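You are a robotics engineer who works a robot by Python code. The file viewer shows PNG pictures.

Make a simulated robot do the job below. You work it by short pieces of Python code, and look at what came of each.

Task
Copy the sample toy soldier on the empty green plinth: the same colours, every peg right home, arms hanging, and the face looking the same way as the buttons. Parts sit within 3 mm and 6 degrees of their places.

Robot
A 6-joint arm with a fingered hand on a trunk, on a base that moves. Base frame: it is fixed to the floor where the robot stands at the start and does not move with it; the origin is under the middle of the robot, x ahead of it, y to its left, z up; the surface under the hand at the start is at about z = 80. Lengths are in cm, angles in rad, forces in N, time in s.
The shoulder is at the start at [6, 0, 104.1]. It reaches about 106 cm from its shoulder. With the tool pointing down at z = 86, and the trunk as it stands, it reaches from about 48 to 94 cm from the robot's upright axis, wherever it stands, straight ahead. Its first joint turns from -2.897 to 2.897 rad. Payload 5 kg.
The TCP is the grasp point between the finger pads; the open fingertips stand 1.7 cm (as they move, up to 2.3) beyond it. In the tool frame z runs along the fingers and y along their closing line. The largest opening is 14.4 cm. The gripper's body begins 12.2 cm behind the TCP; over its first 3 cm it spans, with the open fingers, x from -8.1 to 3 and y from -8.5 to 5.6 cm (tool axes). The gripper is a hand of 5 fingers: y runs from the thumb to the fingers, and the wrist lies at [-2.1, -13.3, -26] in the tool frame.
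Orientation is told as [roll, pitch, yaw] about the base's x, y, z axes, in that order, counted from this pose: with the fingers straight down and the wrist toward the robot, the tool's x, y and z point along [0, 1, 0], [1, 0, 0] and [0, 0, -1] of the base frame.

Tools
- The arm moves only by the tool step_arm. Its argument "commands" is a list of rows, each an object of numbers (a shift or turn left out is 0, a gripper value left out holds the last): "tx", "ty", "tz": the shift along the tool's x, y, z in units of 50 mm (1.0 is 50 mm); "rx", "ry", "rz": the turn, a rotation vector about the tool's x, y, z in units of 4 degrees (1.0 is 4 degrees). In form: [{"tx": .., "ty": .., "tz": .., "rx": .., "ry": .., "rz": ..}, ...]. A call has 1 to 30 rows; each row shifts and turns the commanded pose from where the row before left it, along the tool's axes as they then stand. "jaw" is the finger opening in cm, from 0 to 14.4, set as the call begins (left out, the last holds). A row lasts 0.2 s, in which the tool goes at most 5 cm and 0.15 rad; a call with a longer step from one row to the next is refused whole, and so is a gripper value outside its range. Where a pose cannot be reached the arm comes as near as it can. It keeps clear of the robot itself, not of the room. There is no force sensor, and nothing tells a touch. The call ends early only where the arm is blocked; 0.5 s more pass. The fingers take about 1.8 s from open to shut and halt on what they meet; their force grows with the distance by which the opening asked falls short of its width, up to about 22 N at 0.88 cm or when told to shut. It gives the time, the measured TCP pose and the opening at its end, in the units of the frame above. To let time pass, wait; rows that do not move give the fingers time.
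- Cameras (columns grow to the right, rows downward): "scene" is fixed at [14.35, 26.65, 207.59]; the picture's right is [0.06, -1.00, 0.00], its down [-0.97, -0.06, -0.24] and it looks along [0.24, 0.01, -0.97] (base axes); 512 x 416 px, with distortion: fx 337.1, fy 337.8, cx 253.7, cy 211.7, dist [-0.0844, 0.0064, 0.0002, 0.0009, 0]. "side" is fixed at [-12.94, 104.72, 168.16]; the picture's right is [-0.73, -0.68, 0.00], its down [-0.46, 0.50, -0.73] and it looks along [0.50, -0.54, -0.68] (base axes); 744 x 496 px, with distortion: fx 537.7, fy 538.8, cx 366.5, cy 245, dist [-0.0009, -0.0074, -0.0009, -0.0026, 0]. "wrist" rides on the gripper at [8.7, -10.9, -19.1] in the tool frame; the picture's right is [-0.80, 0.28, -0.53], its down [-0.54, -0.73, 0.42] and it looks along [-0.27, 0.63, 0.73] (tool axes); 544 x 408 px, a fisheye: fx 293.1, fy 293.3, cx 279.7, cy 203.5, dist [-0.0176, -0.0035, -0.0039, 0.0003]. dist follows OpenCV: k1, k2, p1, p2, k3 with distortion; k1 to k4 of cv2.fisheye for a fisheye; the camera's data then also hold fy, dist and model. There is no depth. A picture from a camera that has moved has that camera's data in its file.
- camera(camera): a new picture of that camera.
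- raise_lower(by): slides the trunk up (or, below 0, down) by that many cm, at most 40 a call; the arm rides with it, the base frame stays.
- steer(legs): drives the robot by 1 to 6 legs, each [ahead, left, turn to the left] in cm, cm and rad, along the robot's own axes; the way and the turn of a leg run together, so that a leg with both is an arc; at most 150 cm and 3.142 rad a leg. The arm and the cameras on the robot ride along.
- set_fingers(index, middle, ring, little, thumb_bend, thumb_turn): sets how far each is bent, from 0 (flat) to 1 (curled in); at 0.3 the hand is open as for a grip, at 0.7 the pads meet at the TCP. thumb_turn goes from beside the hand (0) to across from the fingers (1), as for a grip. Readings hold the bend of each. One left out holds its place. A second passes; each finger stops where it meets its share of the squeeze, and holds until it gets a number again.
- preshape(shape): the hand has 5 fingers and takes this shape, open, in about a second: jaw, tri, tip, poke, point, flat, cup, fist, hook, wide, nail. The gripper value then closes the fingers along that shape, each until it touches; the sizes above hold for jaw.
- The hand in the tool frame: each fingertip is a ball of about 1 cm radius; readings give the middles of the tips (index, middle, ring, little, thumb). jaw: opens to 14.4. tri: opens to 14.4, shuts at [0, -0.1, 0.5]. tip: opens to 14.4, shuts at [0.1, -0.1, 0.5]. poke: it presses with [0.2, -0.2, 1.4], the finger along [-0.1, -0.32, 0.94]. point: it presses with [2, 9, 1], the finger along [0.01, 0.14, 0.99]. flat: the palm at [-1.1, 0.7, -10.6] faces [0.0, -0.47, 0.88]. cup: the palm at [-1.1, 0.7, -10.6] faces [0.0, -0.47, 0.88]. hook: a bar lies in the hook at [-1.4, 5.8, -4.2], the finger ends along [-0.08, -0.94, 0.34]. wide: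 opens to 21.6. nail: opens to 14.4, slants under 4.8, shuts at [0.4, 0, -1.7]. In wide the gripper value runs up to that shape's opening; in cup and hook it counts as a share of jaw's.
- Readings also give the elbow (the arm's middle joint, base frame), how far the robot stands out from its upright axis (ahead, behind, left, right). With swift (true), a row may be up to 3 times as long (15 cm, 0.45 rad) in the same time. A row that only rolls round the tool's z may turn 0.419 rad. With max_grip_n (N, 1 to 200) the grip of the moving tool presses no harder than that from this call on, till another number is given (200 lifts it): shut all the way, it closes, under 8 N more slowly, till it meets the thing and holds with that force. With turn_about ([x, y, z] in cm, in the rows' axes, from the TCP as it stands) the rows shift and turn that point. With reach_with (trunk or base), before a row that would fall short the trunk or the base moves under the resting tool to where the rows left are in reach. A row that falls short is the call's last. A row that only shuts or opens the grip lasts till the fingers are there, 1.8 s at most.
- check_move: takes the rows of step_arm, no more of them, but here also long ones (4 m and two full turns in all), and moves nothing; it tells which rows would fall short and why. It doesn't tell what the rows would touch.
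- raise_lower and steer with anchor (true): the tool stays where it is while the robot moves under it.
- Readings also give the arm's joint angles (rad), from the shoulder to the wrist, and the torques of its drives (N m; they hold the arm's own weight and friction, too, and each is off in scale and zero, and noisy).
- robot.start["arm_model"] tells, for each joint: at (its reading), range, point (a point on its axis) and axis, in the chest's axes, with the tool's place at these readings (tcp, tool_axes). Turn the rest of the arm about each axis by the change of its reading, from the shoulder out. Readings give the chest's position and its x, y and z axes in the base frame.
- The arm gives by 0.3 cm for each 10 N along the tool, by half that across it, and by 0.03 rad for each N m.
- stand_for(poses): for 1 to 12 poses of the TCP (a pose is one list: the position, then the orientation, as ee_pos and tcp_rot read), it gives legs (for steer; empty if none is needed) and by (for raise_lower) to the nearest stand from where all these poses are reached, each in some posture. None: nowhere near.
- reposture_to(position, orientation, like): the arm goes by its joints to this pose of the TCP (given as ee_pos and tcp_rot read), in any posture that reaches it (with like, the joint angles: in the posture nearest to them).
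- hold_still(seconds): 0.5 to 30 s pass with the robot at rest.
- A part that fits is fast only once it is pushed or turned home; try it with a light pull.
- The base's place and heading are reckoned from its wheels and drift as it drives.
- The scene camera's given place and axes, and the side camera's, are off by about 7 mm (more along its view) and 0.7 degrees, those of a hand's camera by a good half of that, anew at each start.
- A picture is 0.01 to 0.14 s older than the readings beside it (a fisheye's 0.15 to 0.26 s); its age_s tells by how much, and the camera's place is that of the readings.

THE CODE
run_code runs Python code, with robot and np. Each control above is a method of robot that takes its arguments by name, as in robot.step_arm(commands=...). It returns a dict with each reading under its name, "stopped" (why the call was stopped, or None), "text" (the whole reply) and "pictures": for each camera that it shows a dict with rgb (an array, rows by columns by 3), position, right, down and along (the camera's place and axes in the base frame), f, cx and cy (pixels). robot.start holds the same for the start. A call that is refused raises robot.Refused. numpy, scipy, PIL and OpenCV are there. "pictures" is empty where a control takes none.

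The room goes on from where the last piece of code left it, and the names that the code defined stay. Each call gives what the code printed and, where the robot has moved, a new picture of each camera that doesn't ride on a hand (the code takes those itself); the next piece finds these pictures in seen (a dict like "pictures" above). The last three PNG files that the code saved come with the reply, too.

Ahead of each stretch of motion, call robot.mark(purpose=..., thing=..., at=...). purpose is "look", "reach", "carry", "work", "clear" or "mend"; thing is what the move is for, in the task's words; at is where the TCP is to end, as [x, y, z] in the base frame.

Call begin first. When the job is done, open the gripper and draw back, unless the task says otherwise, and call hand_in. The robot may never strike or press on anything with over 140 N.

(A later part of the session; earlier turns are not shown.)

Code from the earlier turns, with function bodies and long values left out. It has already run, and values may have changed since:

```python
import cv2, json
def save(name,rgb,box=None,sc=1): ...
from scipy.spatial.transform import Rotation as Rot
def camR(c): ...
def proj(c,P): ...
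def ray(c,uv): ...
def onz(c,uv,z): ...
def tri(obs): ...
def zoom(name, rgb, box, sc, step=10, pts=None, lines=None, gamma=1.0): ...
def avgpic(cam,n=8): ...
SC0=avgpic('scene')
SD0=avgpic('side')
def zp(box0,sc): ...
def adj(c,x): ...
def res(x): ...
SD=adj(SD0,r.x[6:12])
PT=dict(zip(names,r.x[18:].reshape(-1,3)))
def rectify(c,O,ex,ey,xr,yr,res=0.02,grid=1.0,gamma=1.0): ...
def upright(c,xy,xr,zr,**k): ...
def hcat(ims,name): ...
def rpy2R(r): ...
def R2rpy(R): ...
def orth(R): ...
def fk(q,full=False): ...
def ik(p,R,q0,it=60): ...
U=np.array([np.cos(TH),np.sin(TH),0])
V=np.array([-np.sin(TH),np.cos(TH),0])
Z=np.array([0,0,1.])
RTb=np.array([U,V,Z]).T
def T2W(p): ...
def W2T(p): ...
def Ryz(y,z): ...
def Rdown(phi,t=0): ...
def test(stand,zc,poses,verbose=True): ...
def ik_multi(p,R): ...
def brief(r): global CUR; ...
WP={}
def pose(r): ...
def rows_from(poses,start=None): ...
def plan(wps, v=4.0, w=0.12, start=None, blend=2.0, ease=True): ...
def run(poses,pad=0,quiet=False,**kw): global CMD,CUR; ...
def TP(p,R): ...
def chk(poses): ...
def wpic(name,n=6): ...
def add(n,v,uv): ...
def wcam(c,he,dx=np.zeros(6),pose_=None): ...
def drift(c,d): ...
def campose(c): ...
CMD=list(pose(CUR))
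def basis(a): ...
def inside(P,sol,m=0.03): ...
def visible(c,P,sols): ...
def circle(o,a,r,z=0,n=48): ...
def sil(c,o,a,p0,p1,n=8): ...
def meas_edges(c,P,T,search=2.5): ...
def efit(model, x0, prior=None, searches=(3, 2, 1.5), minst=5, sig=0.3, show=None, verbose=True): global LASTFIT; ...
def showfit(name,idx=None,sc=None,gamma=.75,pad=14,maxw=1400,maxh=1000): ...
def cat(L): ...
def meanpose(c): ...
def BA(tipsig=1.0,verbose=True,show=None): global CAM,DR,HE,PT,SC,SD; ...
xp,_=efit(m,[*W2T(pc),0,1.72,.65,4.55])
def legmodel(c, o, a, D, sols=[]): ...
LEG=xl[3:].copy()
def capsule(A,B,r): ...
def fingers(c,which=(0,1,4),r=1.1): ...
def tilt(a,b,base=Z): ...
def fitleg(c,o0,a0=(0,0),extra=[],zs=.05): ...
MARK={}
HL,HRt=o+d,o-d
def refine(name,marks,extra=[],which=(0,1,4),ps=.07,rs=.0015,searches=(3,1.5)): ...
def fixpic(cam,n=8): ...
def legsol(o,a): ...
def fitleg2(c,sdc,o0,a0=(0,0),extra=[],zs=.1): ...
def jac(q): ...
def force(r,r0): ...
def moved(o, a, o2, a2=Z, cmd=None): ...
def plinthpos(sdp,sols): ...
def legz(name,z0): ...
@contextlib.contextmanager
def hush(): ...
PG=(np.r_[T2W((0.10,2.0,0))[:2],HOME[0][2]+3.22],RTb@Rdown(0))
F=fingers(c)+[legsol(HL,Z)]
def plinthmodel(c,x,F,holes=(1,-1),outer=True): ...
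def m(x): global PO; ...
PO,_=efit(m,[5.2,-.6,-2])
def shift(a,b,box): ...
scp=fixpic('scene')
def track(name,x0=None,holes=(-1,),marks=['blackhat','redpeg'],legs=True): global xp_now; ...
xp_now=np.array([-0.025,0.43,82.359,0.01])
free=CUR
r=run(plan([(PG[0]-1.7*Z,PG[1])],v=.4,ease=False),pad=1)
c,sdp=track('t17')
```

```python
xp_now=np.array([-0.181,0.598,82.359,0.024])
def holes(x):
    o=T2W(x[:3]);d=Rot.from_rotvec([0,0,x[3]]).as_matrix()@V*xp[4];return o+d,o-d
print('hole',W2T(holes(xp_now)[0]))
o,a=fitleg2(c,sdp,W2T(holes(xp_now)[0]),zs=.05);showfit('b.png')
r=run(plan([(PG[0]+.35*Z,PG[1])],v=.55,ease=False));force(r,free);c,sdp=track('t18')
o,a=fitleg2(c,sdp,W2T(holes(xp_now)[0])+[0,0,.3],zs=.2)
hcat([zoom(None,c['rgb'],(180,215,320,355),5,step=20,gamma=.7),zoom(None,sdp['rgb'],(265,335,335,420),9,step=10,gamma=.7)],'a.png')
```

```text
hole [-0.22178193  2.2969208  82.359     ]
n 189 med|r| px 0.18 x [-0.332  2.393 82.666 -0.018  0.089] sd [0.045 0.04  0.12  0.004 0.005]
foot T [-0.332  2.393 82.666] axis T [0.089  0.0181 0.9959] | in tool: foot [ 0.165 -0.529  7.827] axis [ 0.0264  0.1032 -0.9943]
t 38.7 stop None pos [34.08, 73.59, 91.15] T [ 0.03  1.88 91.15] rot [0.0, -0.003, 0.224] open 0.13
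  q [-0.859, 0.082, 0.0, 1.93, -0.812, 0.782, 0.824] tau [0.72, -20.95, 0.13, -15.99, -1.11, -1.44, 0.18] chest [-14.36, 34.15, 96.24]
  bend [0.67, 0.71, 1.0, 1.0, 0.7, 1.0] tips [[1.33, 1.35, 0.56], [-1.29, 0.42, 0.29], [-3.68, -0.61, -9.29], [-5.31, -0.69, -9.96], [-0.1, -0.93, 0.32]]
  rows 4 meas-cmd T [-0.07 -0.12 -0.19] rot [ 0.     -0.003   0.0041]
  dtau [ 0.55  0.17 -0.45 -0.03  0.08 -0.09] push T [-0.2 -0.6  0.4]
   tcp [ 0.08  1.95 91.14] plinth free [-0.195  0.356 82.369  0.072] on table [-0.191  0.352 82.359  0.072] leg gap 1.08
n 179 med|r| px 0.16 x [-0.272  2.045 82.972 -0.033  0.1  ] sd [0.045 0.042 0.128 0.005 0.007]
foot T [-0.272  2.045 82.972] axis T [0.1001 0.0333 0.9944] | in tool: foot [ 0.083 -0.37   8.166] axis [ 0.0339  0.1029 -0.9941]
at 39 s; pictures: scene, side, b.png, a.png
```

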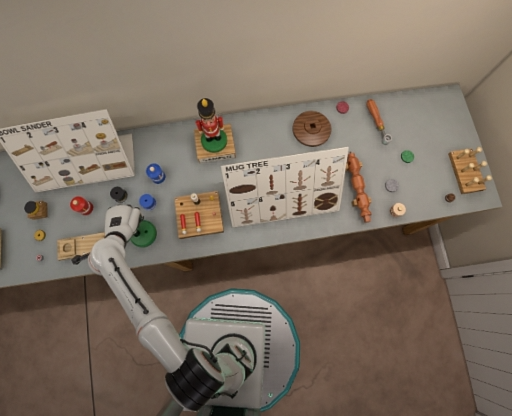

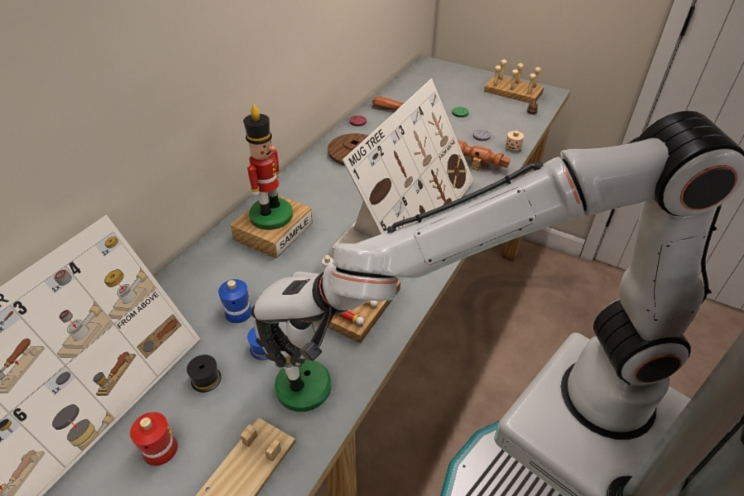

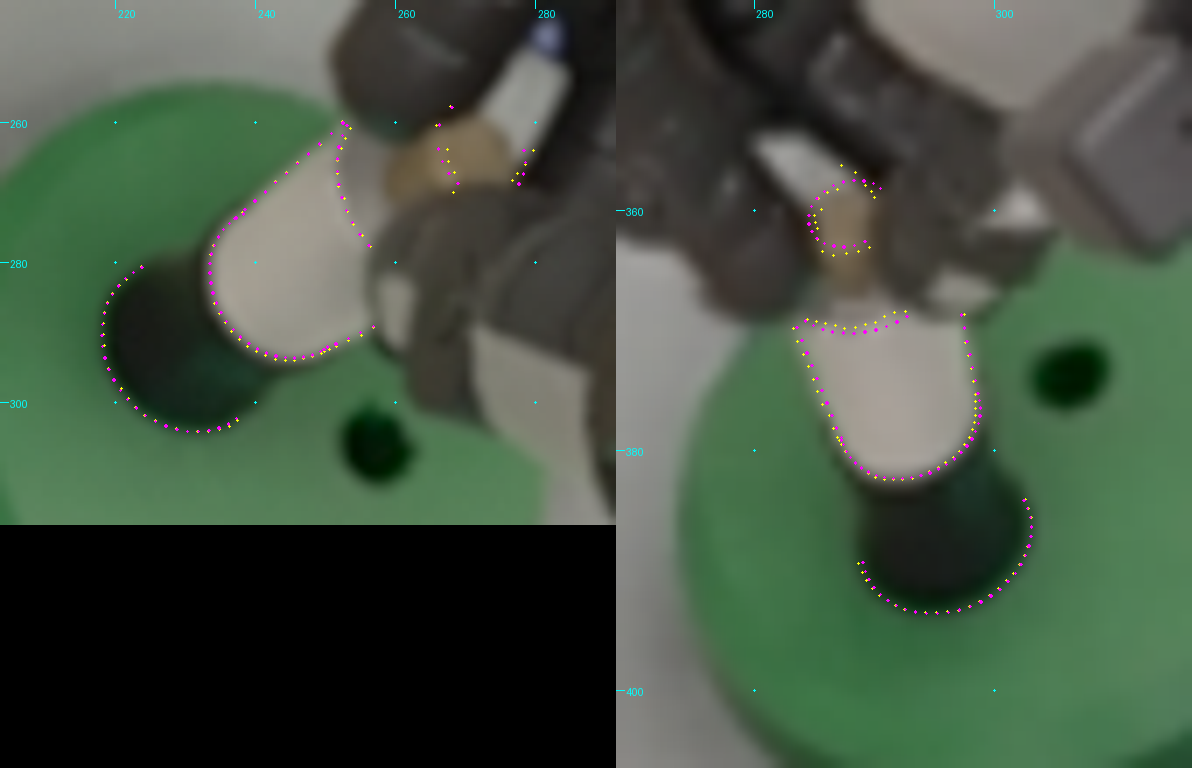

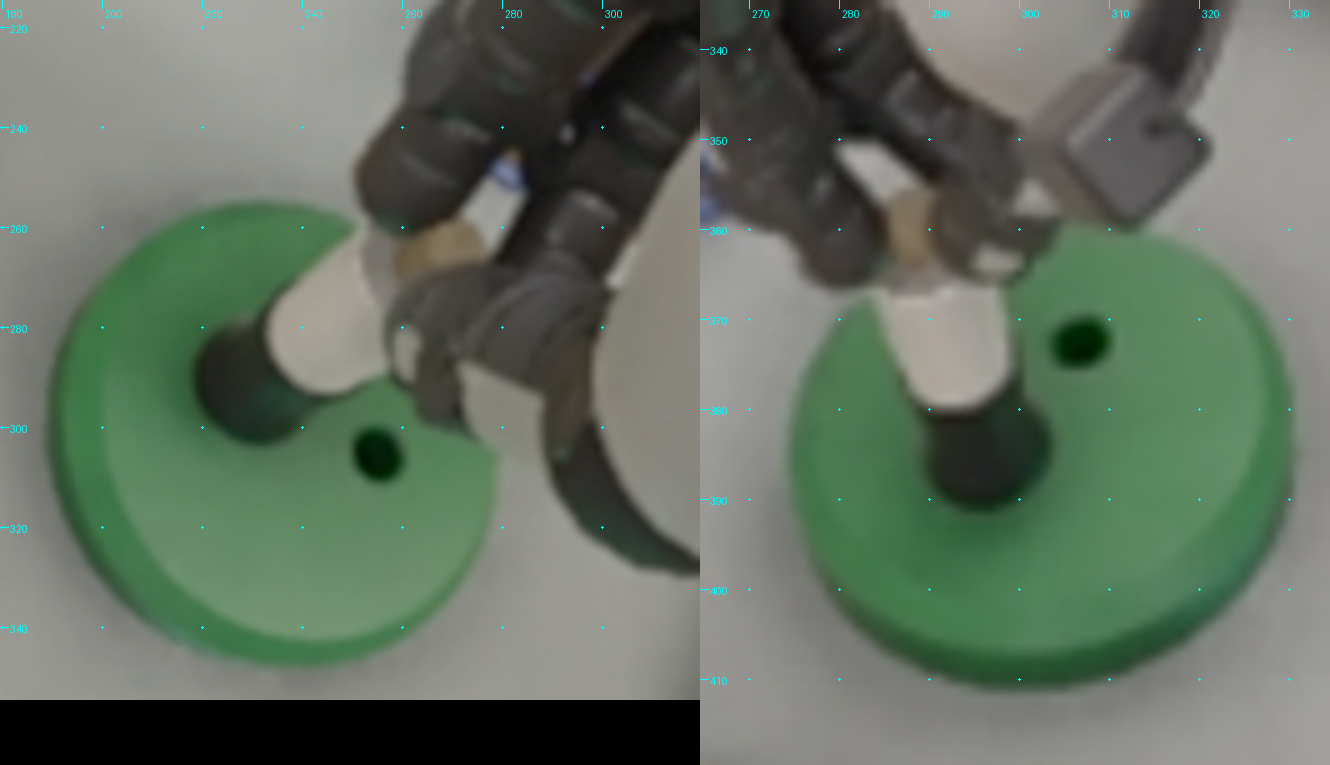

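```python
robot.mark(purpose='clear',thing='first leg',at=[float(x) for x in PG[0]+4*Z])
r=run([(PG[0]-.2*Z-.3*U,PG[1])],quiet=True)
r=run([tuple(CMD)],jaw=3.2,quiet=True)
def m(x): return [legmodel(CAM[v],T2W([x[0],x[1],82.85]),Z,LEG,[]) for v in('w1','sd','sc')]
x2,_=efit(m,W2T(PT['leg2top'])[:2])
G2=np.array([x2[0]-.17,x2[1]+.02,89.1])
robot.mark(purpose='reach',thing='second leg',at=[float(x) for x in T2W(G2)])
p0=W2T(CMD[0])
r=run(plan([TP(p0+[0,0,4.5],Rdown(0)),TP([G2[0],G2[1],95.3],Rdown(0)),TP(G2+[0,0,4.2],Rdown(0))],v=3.5,blend=1.5),jaw=4.6)
c=wpic('w10');save('a.png',c['rgb'],None,2.5)
```

```text
rows 1 meas-cmd T [-0.07  0.06 -0.06] rot [ 0.     -0.003   0.0041]
  rows 1 meas-cmd T [-0.03  0.04 -0.11] rot [-0.002  -0.001   0.0041]
n 434 med|r| px 0.14 x [  8.702 -22.078] sd [0.012 0.011]
t 44.0 stop None pos [47.59, 52.07, 93.05] T [  8.52 -22.07  93.05] rot [0.001, 0.001, 0.225] open 4.16
  q [-0.293, 0.059, 0.0, 1.906, -0.234, 0.618, -0.04] tau [1.0, -21.46, 0.09, -15.83, -0.1, -2.15, 0.22] chest [-14.39, 34.03, 96.29]
  bend [0.57, 0.57, 0.95, 0.96, 0.58, 1.0] tips [[1.32, 3.27, 0.63], [-1.21, 3.27, 0.57], [-3.58, -0.95, -7.8], [-5.09, -1.1, -8.78], [-0.06, -3.31, 0.52]]
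  rows 11 meas-cmd T [-0.01 -0.01 -0.25] rot [0.001  0.001  0.0051]
at 44 s; pictures: scene, side, a.png
```

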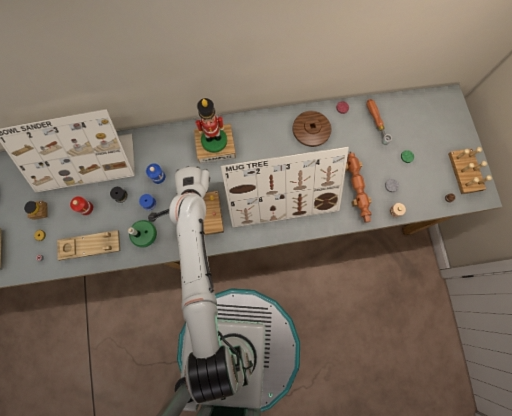

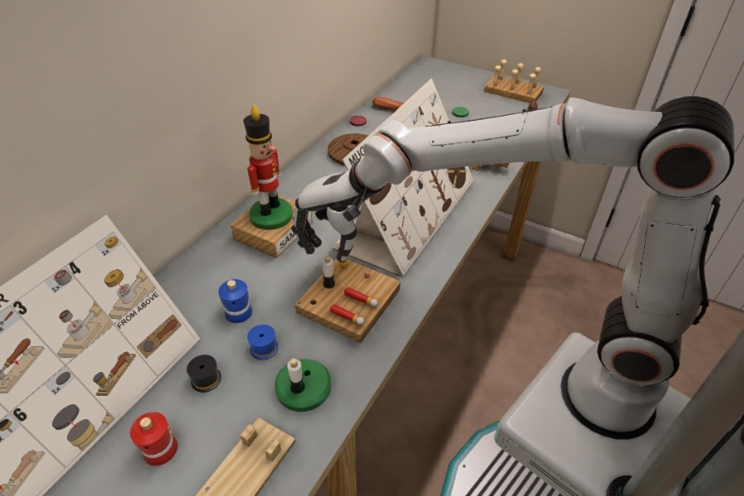

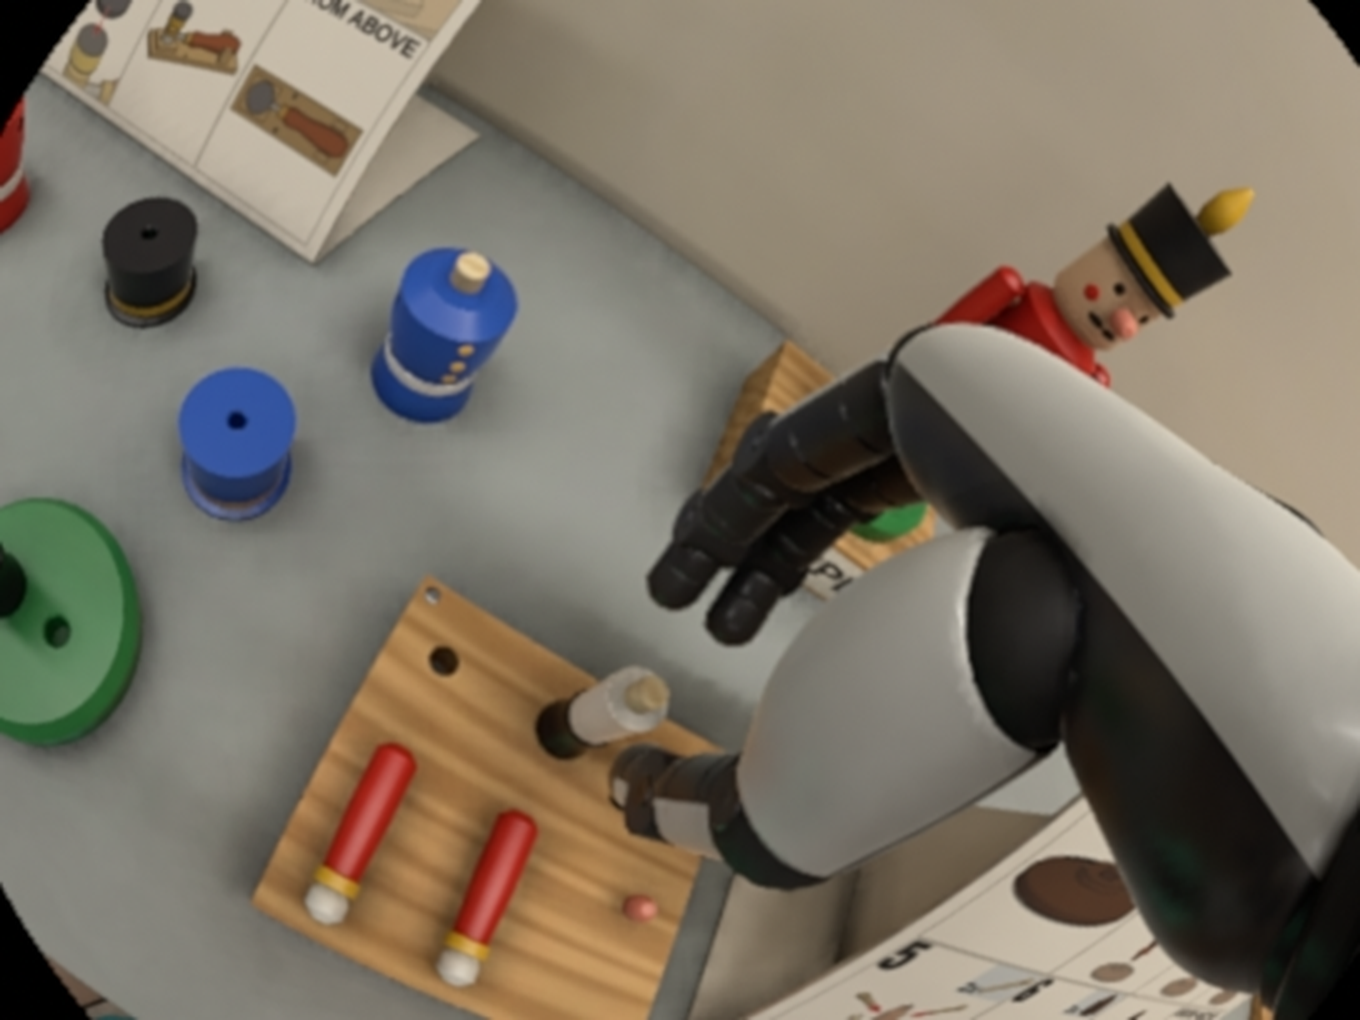

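```python
c=refine('w10',['blackhat','bluehat','bluepeg']);sdp=fixpic('side');scp=fixpic('scene')
xp_now=np.array([-0.3,0.4,82.359,0.07])
def m(x):
    h=holes(x)[0];return [plinthmodel(k,x,[legsol(h,Z)],holes=(-1,)) for k in(c,sdp,scp)]
xp_now,_=efit(m,xp_now,prior=lambda x:(x[2]-xp[2])/.02);showfit('a.png')
print([W2T(h).round(2) for h in holes(xp_now)])
def m(x): return [legmodel(k,T2W(x[:3]),tilt(*x[3:5]),LEG,[]) for k in(sdp,scp)]
xl1,_=efit(m,[*W2T(holes(xp_now)[0]),0,0]);showfit('b.png')
def m(x): return [legmodel(k,T2W([x[0],x[1],82.85]),Z,LEG,fingers(c)) for k in(c,)]
x2,_=efit(m,x2)
```

```text
n 154 med|r| px 0.10 x [ 0.104  0.014  0.032  0.    -0.     0.   ] sd [0.037 0.023 0.05  0.001 0.001 0.001]
w10 TCP T [  8.588 -22.005  93.145] -cmd [ 0.06  0.05 -0.16]
n 514 med|r| px 0.15 x [-0.167  0.321 82.316  0.077] sd [0.01  0.009 0.024 0.015]
[array([-0.3 ,  2.02, 82.32]), array([-0.04, -1.37, 82.32])]
n 293 med|r| px 0.11 x [-0.354  2.072 82.434  0.002  0.005] sd [0.031 0.03  0.044 0.005 0.005]
n 139 med|r| px 0.18 x [  8.651 -22.082] sd [0.011 0.011]
at 44 s; pictures: a.png, b.png
```

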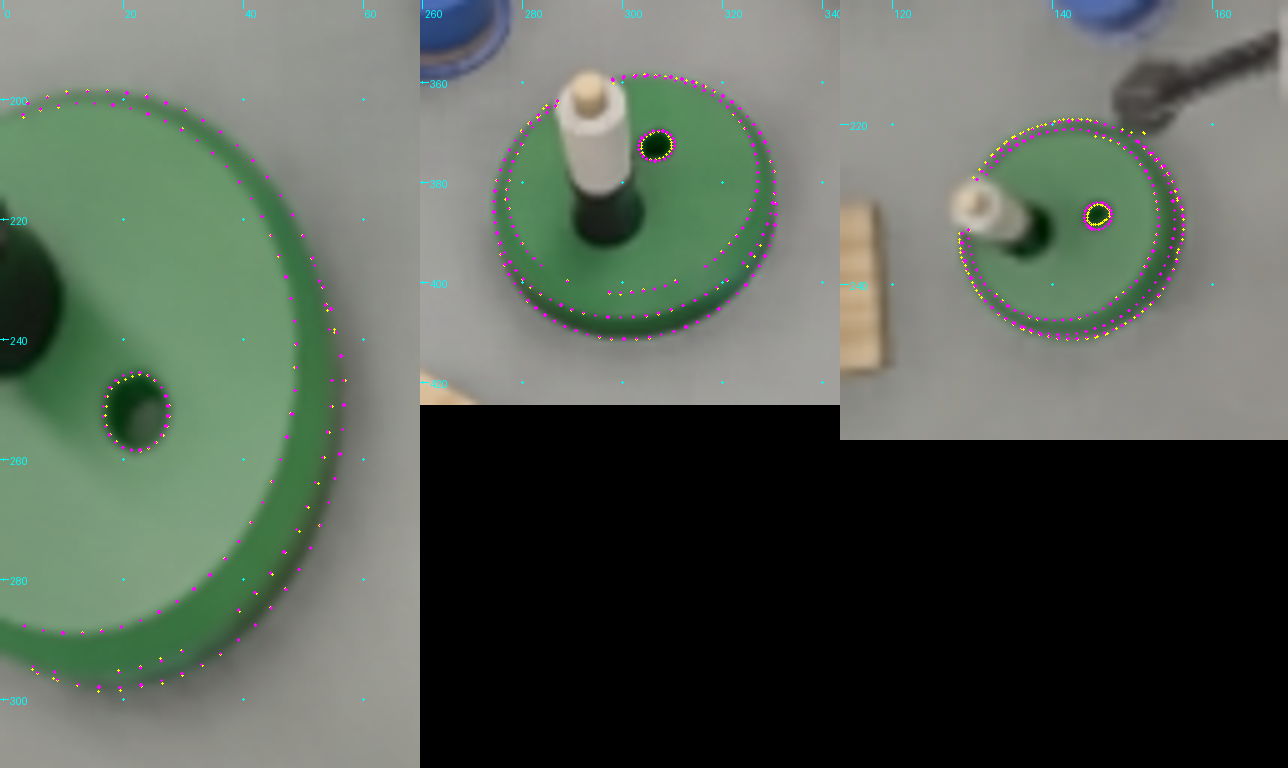

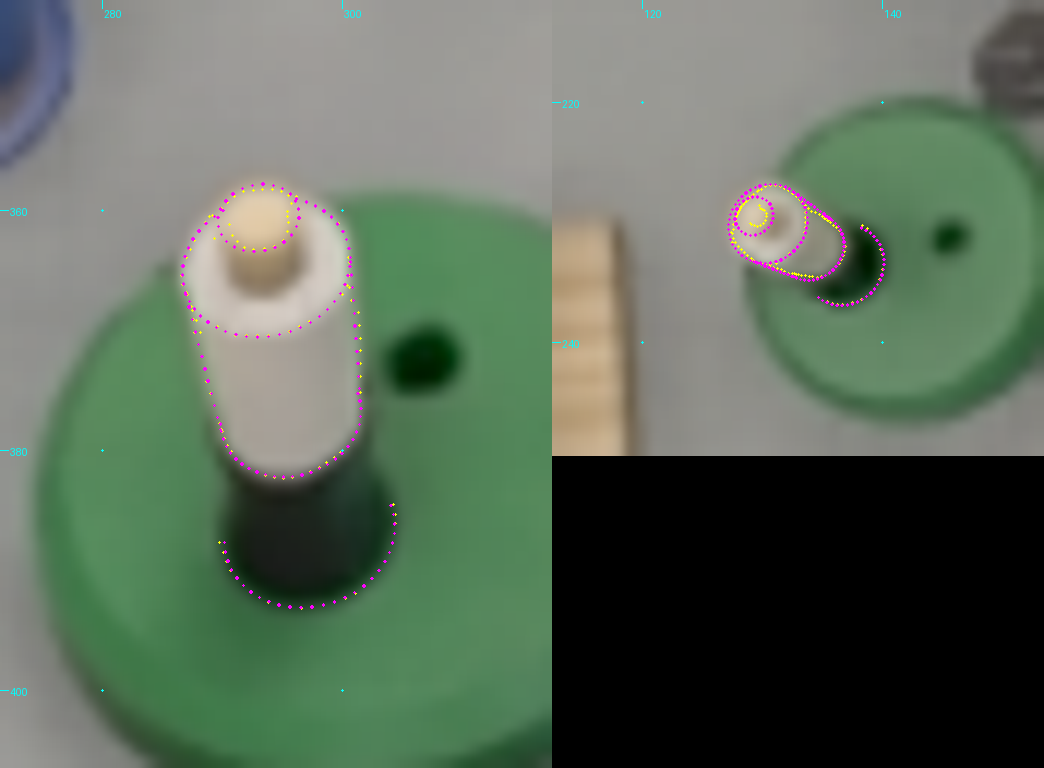

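```python
HL,HRt=holes(xp_now);HL[2]=HRt[2]=82.36
G2=np.array([8.68-.17,-22.08-.03,89.1])
r=run(plan([TP(G2,Rdown(0))],v=2.2),quiet=True)
r=run([tuple(CMD)],jaw=0)
wpic('w11');c=refine('w11',['blackhat','bluehat','bluepeg'])
o,a=fitleg(c,[8.68,-22.08,82.85]);showfit('a.png')
robot.mark(purpose='carry',thing='second leg',at=[float(x) for x in HRt+[0,0,5.9]])
p0=W2T(CMD[0]);dp=W2T(HRt)-W2T(o)
ps=plan([TP(p0+[0,0,1.0],Rdown(0))],v=1)
ps+=plan([TP(p0+[0,0,4.5],Rdown(0)),TP(p0+[dp[0],dp[1],4.5],Rdown(0)),TP(p0+dp+[0,0,2.8],Rdown(0))],v=3,start=ps[-1],blend=1.5)
r=run(ps)
c=wpic('w12');save('b.png',c['rgb'],None,2.5)
```

```text
rows 3 meas-cmd T [ 0.06  0.11 -0.11] rot [ 0.001  -0.001   0.0031]
t 46.6 stop None pos [47.62, 52.15, 89.01] T [  8.57 -21.99  89.01] rot [0.001, -0.001, 0.223] open 1.2
  q [-0.291, 0.098, 0.0, 1.969, -0.22, 0.497, 0.009] tau [0.78, -21.81, 0.14, -15.68, -0.02, -2.18, 0.17] chest [-14.39, 34.03, 96.28]
  bend [0.67, 0.66, 0.96, 0.98, 0.66, 1.0] tips [[1.3, 1.49, 0.61], [-1.18, 1.78, 0.49], [-3.6, -0.98, -8.12], [-5.12, -1.03, -9.08], [-0.06, -1.77, 0.4]]
  rows 1 meas-cmd T [ 0.06  0.12 -0.09] rot [ 0.001  -0.001   0.0031]
n 153 med|r| px 0.11 x [ 0.035 -0.028 -0.024 -0.003 -0.    -0.   ] sd [0.034 0.021 0.054 0.002 0.001 0.001]
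w11 TCP T [  8.624 -22.133  88.997] -cmd [ 0.11 -0.02 -0.1 ]
n 90 med|r| px 0.13 x [  8.595 -22.139  82.924   0.006  -0.013] sd [0.116 0.095 0.33  0.007 0.011]
foot T [  8.595 -22.139  82.924] axis T [-0.0126 -0.0057  0.9999] | in tool: foot [ 0.003 -0.036  6.073] axis [-0.007  -0.0115 -0.9999]
t 49.5 stop None pos [34.6, 70.25, 91.14] T [-0.19 -1.49 91.14] rot [-0.003, -0.001, 0.225] open 1.19
  q [-0.801, 0.028, 0.0, 1.993, -0.777, 0.744, 0.77] tau [0.65, -19.38, -0.03, -15.96, -1.11, -1.57, 0.16] chest [-14.43, 34.07, 96.29]
  bend [0.68, 0.66, 1.0, 1.0, 0.67, 1.0] tips [[1.28, 1.35, 0.66], [-1.39, 1.85, 0.46], [-3.58, -0.54, -9.34], [-5.26, -0.74, -9.97], [-0.12, -1.67, 0.44]]
  rows 12 meas-cmd T [-0.06 -0.15 -0.2 ] rot [-0.003  -0.001   0.0051]
at 49 s; pictures: scene, side, a.png, b.png
```

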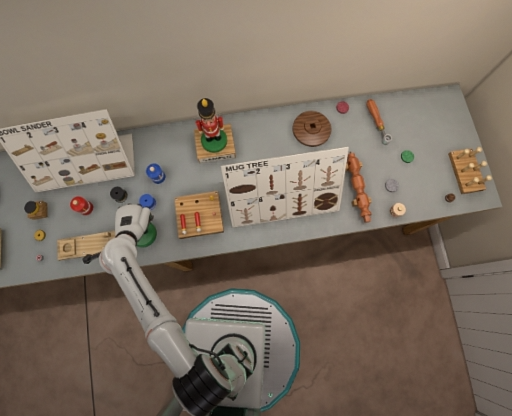

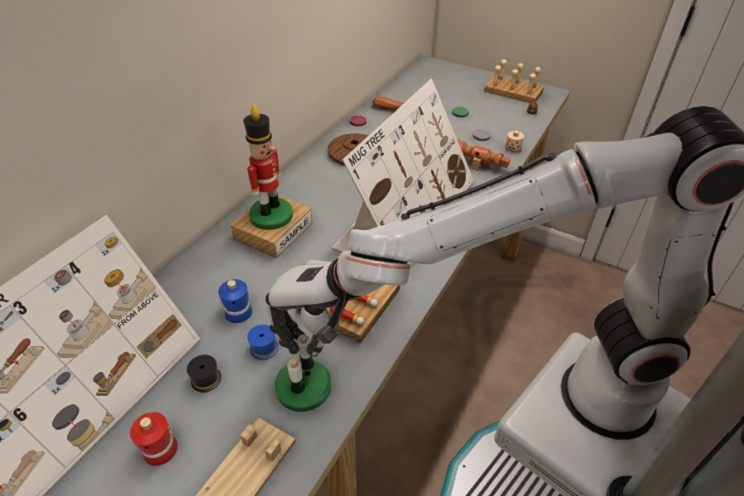

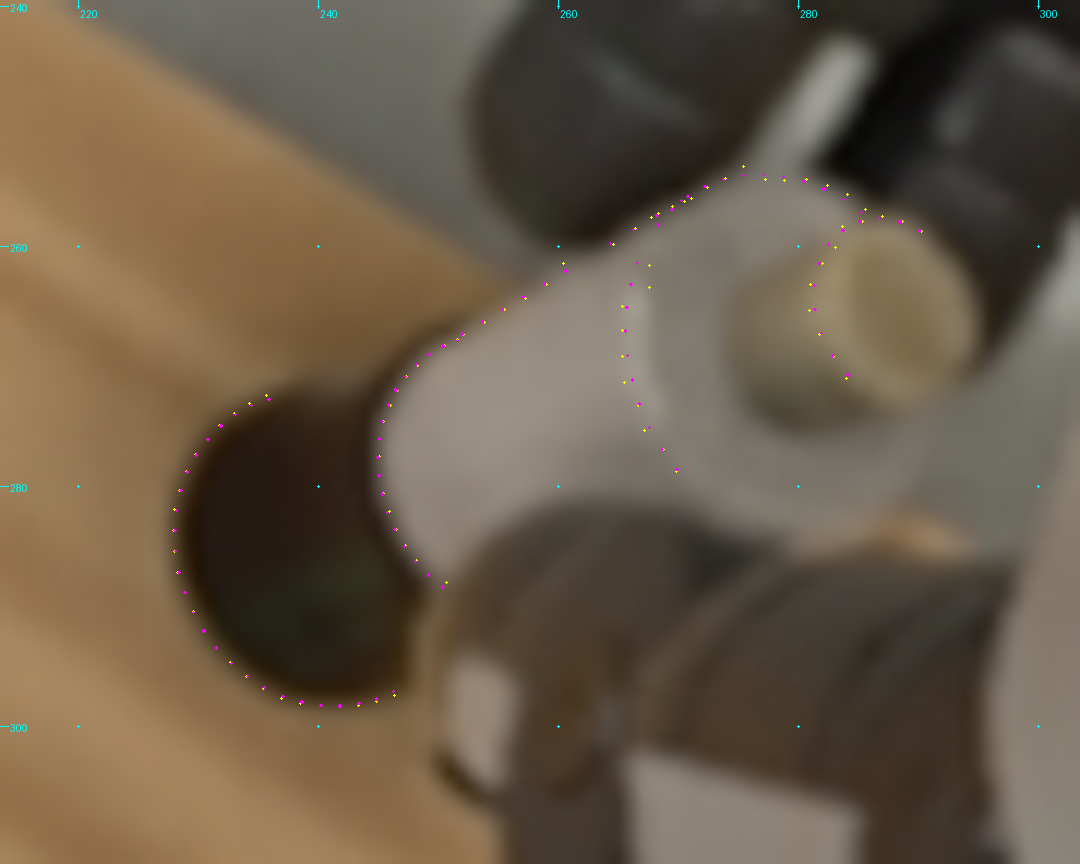

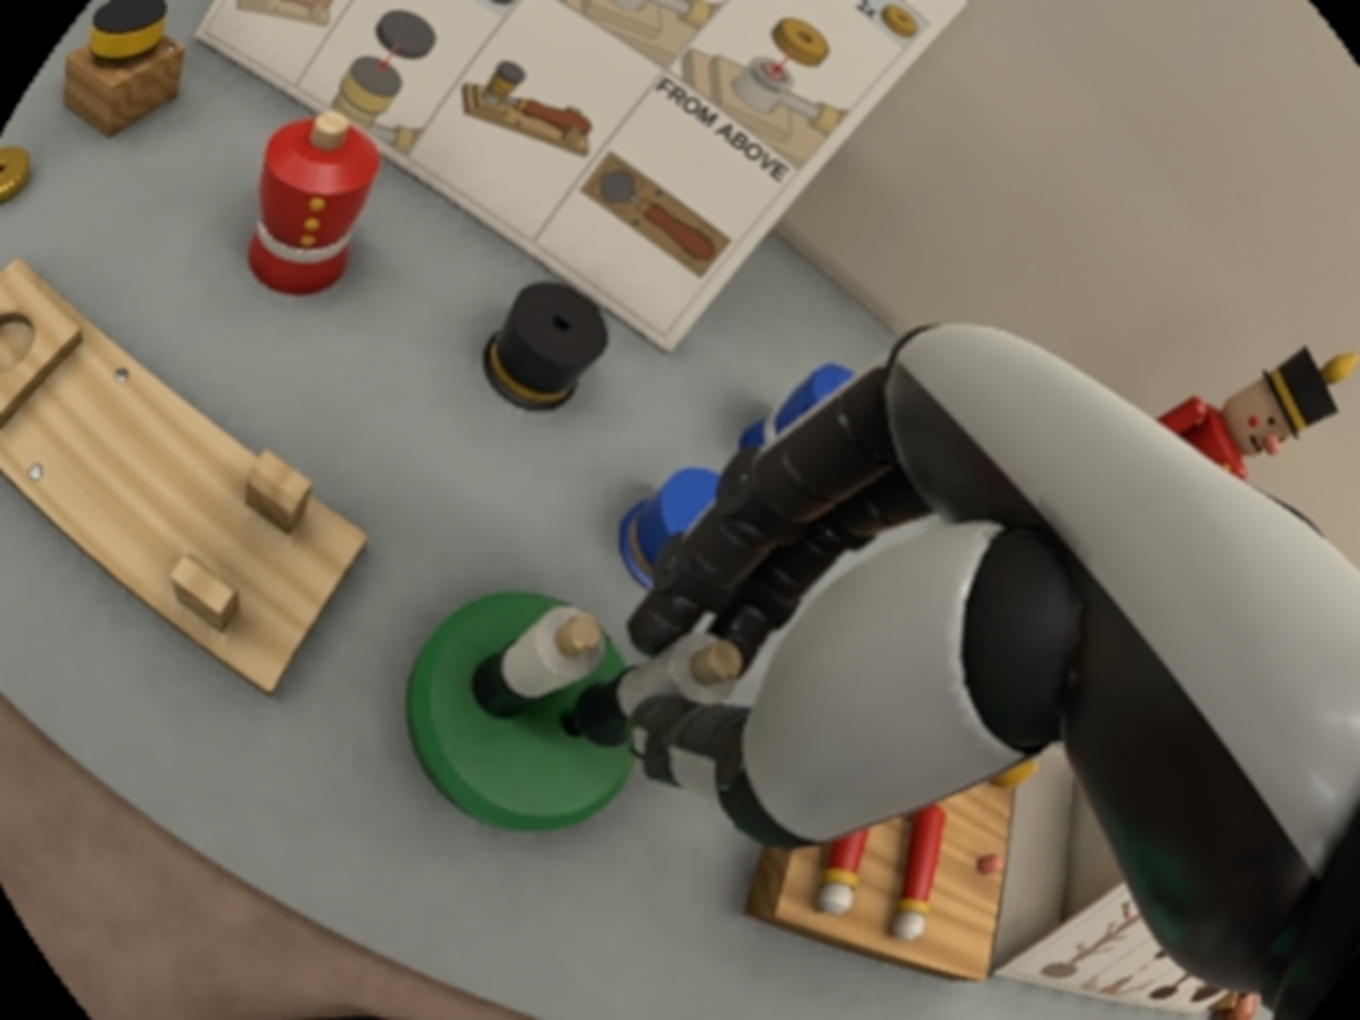

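```python
def refine2(name,statics,marks=[],extra=[],which=(0,1,4),ps=.08,rs=.0015,searches=(3,1.5)):
    c0=WP[name];meanpose(c0);F=fingers(wcam(c0,HE),which)+extra
    def m(x):
        c=wcam(c0,HE,x);L=[f(c,F) for f in statics]
        if marks: L.append((c,*cat([circle(o,Z,r,n=n) for k in marks for o,r,n in MARK[k]]),F))
        return L
    x,sd=efit(m,np.zeros(6),prior=lambda x:np.r_[x[:3]/ps,x[3:]/rs]*2,searches=searches)
    CAM[name]=wcam(c0,HE,x);print(name,'TCP T',W2T(CAM[name]['tp']).round(3),'-cmd',(RTb.T@(CAM[name]['tp']-c0['cmd'][0])).round(2));return CAM[name]
xp_now[2]=82.35
L1=T2W([-0.33,2.05,82.39])
c=wcam(WP['w12'],HE);og=c['tp']+c['tR']@[0.0,-.03,6.1]
c=refine2('w12',[lambda c,F:plinthmodel(c,xp_now,F+[legsol(L1,Z)],holes=(-1,)),lambda c,F:legmodel(c,L1,Z,LEG,F)],['blackhat','redpeg'],extra=[legsol(og,Z)]);showfit('c.png')
sdp=fixpic('side');og=c['tp']+c['tR']@[0.0,-.03,6.1]
o,a=fitleg2(c,None,W2T(og),zs=.02)
o,a=fitleg2(c,sdp,W2T(og),extra=[legsol(L1,Z)],zs=.05);showfit('a.png');print(W2T(HRt))
```

```text
n 375 med|r| px 0.15 x [ 0.023  0.142 -0.035 -0.005  0.    -0.001] sd [0.015 0.012 0.029 0.001 0.001 0.001]
w12 TCP T [-0.18  -1.364 91.136] -cmd [-0.06 -0.02 -0.2 ]
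n 87 med|r| px 0.14 x [-0.156 -1.556 85.036 -0.009  0.015] sd [0.025 0.023 0.04  0.004 0.004]
foot T [-0.156 -1.556 85.036] axis T [0.0147 0.0087 0.9999] | in tool: foot [-0.145  0.022  6.101] axis [ 0.0009  0.0148 -0.9999]
n 190 med|r| px 0.16 x [-0.136 -1.57  85.017 -0.011  0.014] sd [0.036 0.033 0.083 0.004 0.004]
foot T [-0.136 -1.57  85.017] axis T [0.0141 0.0111 0.9998] | in tool: foot [-0.159  0.042  6.121] axis [ 0.0033  0.0142 -0.9999]
[-0.03725945 -1.37306258 82.36      ]
at 49 s; pictures: c.png, a.png
```

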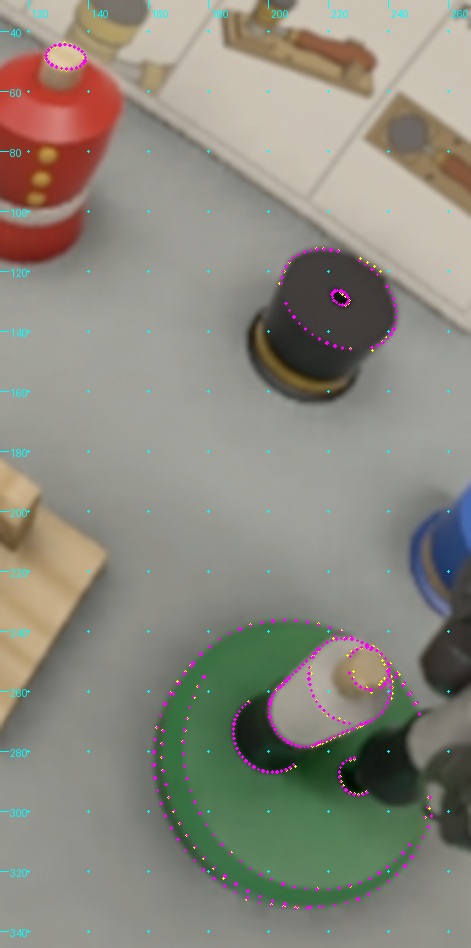

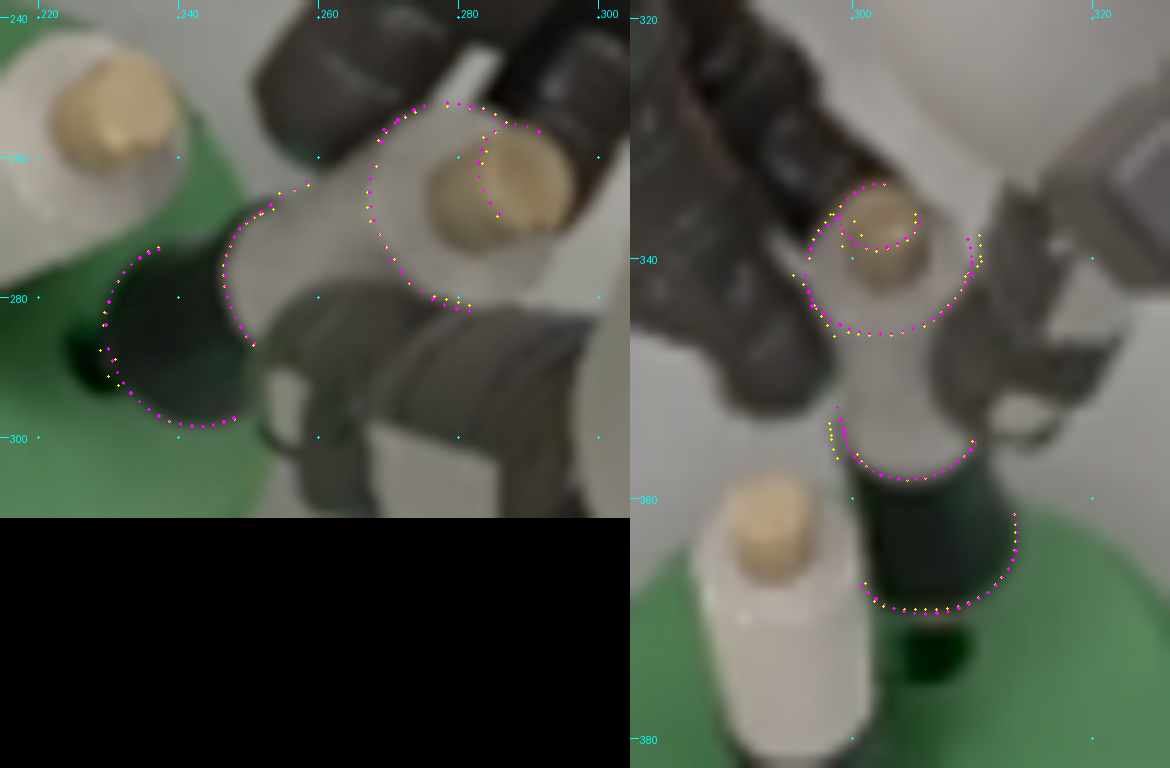

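```python
free=CUR
HOME=moved(o,a,HRt)
robot.mark(purpose='work',thing='second leg',at=[float(x) for x in HOME[0]])
r=run(plan([(HOME[0]+2.0*Z,HOME[1]),(HOME[0]+.9*Z,HOME[1])],v=.5,blend=0,ease=False),quiet=True);F=force(r,free)
if F[2]>-4:
    r=run(plan([(HOME[0]-.6*Z,HOME[1])],v=.4,blend=0,ease=False),pad=1);force(r,free)
wpic('w13');c=refine2('w13',[lambda c,F:plinthmodel(c,xp_now,F+[legsol(L1,Z)],holes=()),lambda c,F:legmodel(c,L1,Z,LEG,F)],['blackhat','redpeg'],extra=[legsol(HRt,Z)])
sdp=fixpic('side');o,a=fitleg2(c,sdp,W2T(HRt),extra=[legsol(L1,Z)],zs=.2);showfit('a.png')
```

```text
rows 4 meas-cmd T [ 0.   -0.02 -0.3 ] rot [-0.0081 -0.0019  0.005 ]
  dtau [-0.07 -1.3   0.58  0.01 -0.02  0.08] push T [-0.5  0.1  0.8]
t 51.8 stop None pos [34.65, 70.67, 88.46] T [-0.05 -1.09 88.46] rot [0.005, -0.021, 0.225] open 1.16
  q [-0.805, 0.054, 0.0, 2.04, -0.84, 0.656, 0.899] tau [0.4, -14.07, 0.06, -11.34, -0.56, -1.08, 0.18] chest [-14.33, 34.07, 96.28]
  bend [0.68, 0.66, 1.0, 1.0, 0.67, 1.0] tips [[1.17, 1.33, 0.68], [-1.32, 1.71, 0.47], [-3.58, -0.54, -9.34], [-5.26, -0.74, -9.97], [-0.03, -1.7, 0.4]]
  rows 5 meas-cmd T [0.07 0.13 0.38] rot [-0.0061 -0.0069  0.0051]
  dtau [-0.25  5.31  4.62  0.55  0.49  0.02] push T [  1.    1.4 -10.1]
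n 341 med|r| px 0.15 x [ 0.032 -0.032  0.037 -0.005  0.    -0.002] sd [0.014 0.009 0.029 0.001 0.001 0.001]
w13 TCP T [-0.057 -1.174 88.494] -cmd [0.06 0.04 0.41]
n 173 med|r| px 0.15 x [-0.024 -1.34  82.462 -0.004  0.007] sd [0.055 0.052 0.139 0.004 0.005]
foot T [-0.024 -1.34  82.462] axis T [0.0067 0.0038 1.    ] | in tool: foot [-0.177 -0.082  6.032] axis [ 0.0056  0.0258 -0.9997]
at 52 s; pictures: scene, side, a.png
```

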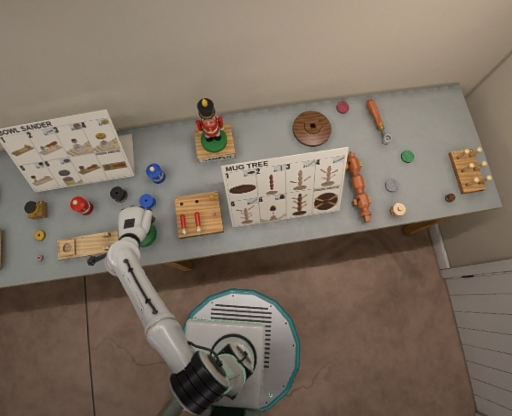

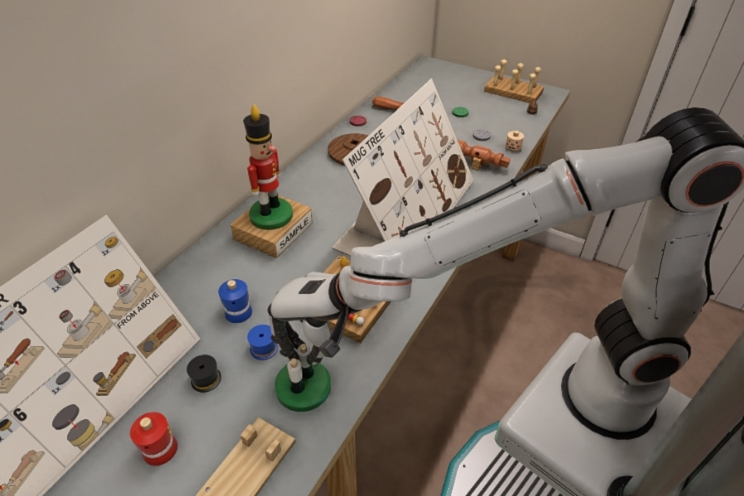

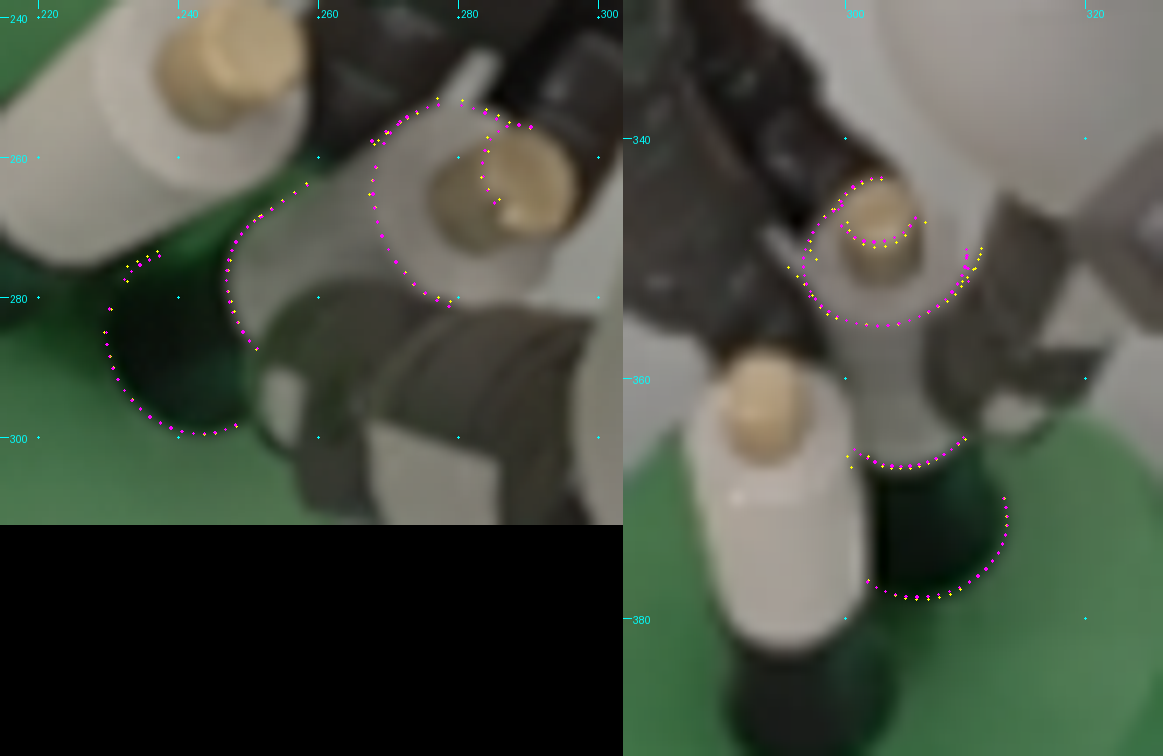

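```python
def torsoprof(D):
    r0,rb,zb0,zb1,rs,zs,rt,zt,rp,zq,rw=D
    return [(r0,0),(r0,.3),(rw,zb0-.001),(rb,zb0),(rb,zb1),(rw,zb1+.001),(rs,zs),(rt,zt),(rp,zt+.001),(rp,zq)]
def torsomodel(c,o,a,D,sols=[]):
    r0,rb,zb0,zb1,rs,zs,rt,zt,rp,zq,rw=D
    return (c,*cat([circle(o,a,r0,0,n=64),circle(o,a,rb,zb0,n=64),circle(o,a,rb,zb1,n=64),circle(o,a,rs,zs,n=64),circle(o,a,rt,zt,n=32),circle(o,a,rp,zq,n=24),circle(o,a,rp,zt+.002,n=24),sil(c,o,a,(rw,zb1+.5),(rs,zs),10),sil(c,o,a,(r0,.3),(rw+.03,zb0-.3),6)]),[(o,a,torsoprof(D))]+sols)
ZT=80.25
def m(x):
    L=[torsomodel(CAM[v],T2W([x[0],x[1],ZT]),Z,x[4:]) for v in('w6','w12','w13','sd')]
    return L+[torsomodel(CAM[v],T2W([x[2],x[3],ZT]),Z,x[4:]) for v in('w1','w2','w3','w10','sd')]
xt,_=efit(m,[13.78,22.75,22.17,-7.49,2.88,2.66,2.55,3.3,2.9,6.9,1.6,7.9,.8,9.05,2.55]);showfit('a.png',idx=[0,1,5,7,3],maxw=2000)
TOR=xt[4:]
hcat([zoom(None,WP['w6']['rgb'],(110,50,180,135),9,gamma=.8),zoom(None,WP['w13']['rgb'],(100,25,170,110),9,gamma=.8)],'b.png')
```

```text
n 1573 med|r| px 0.14 x [ 13.772  22.74   22.202  -7.47    2.882 -78.554   1.801   0.837   2.883   7.081   1.791   7.964   0.798   9.012   2.541] sd [nan nan nan nan nan nan nan nan nan nan nan nan nan nan nan]
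at 52 s; pictures: a.png, b.png
```

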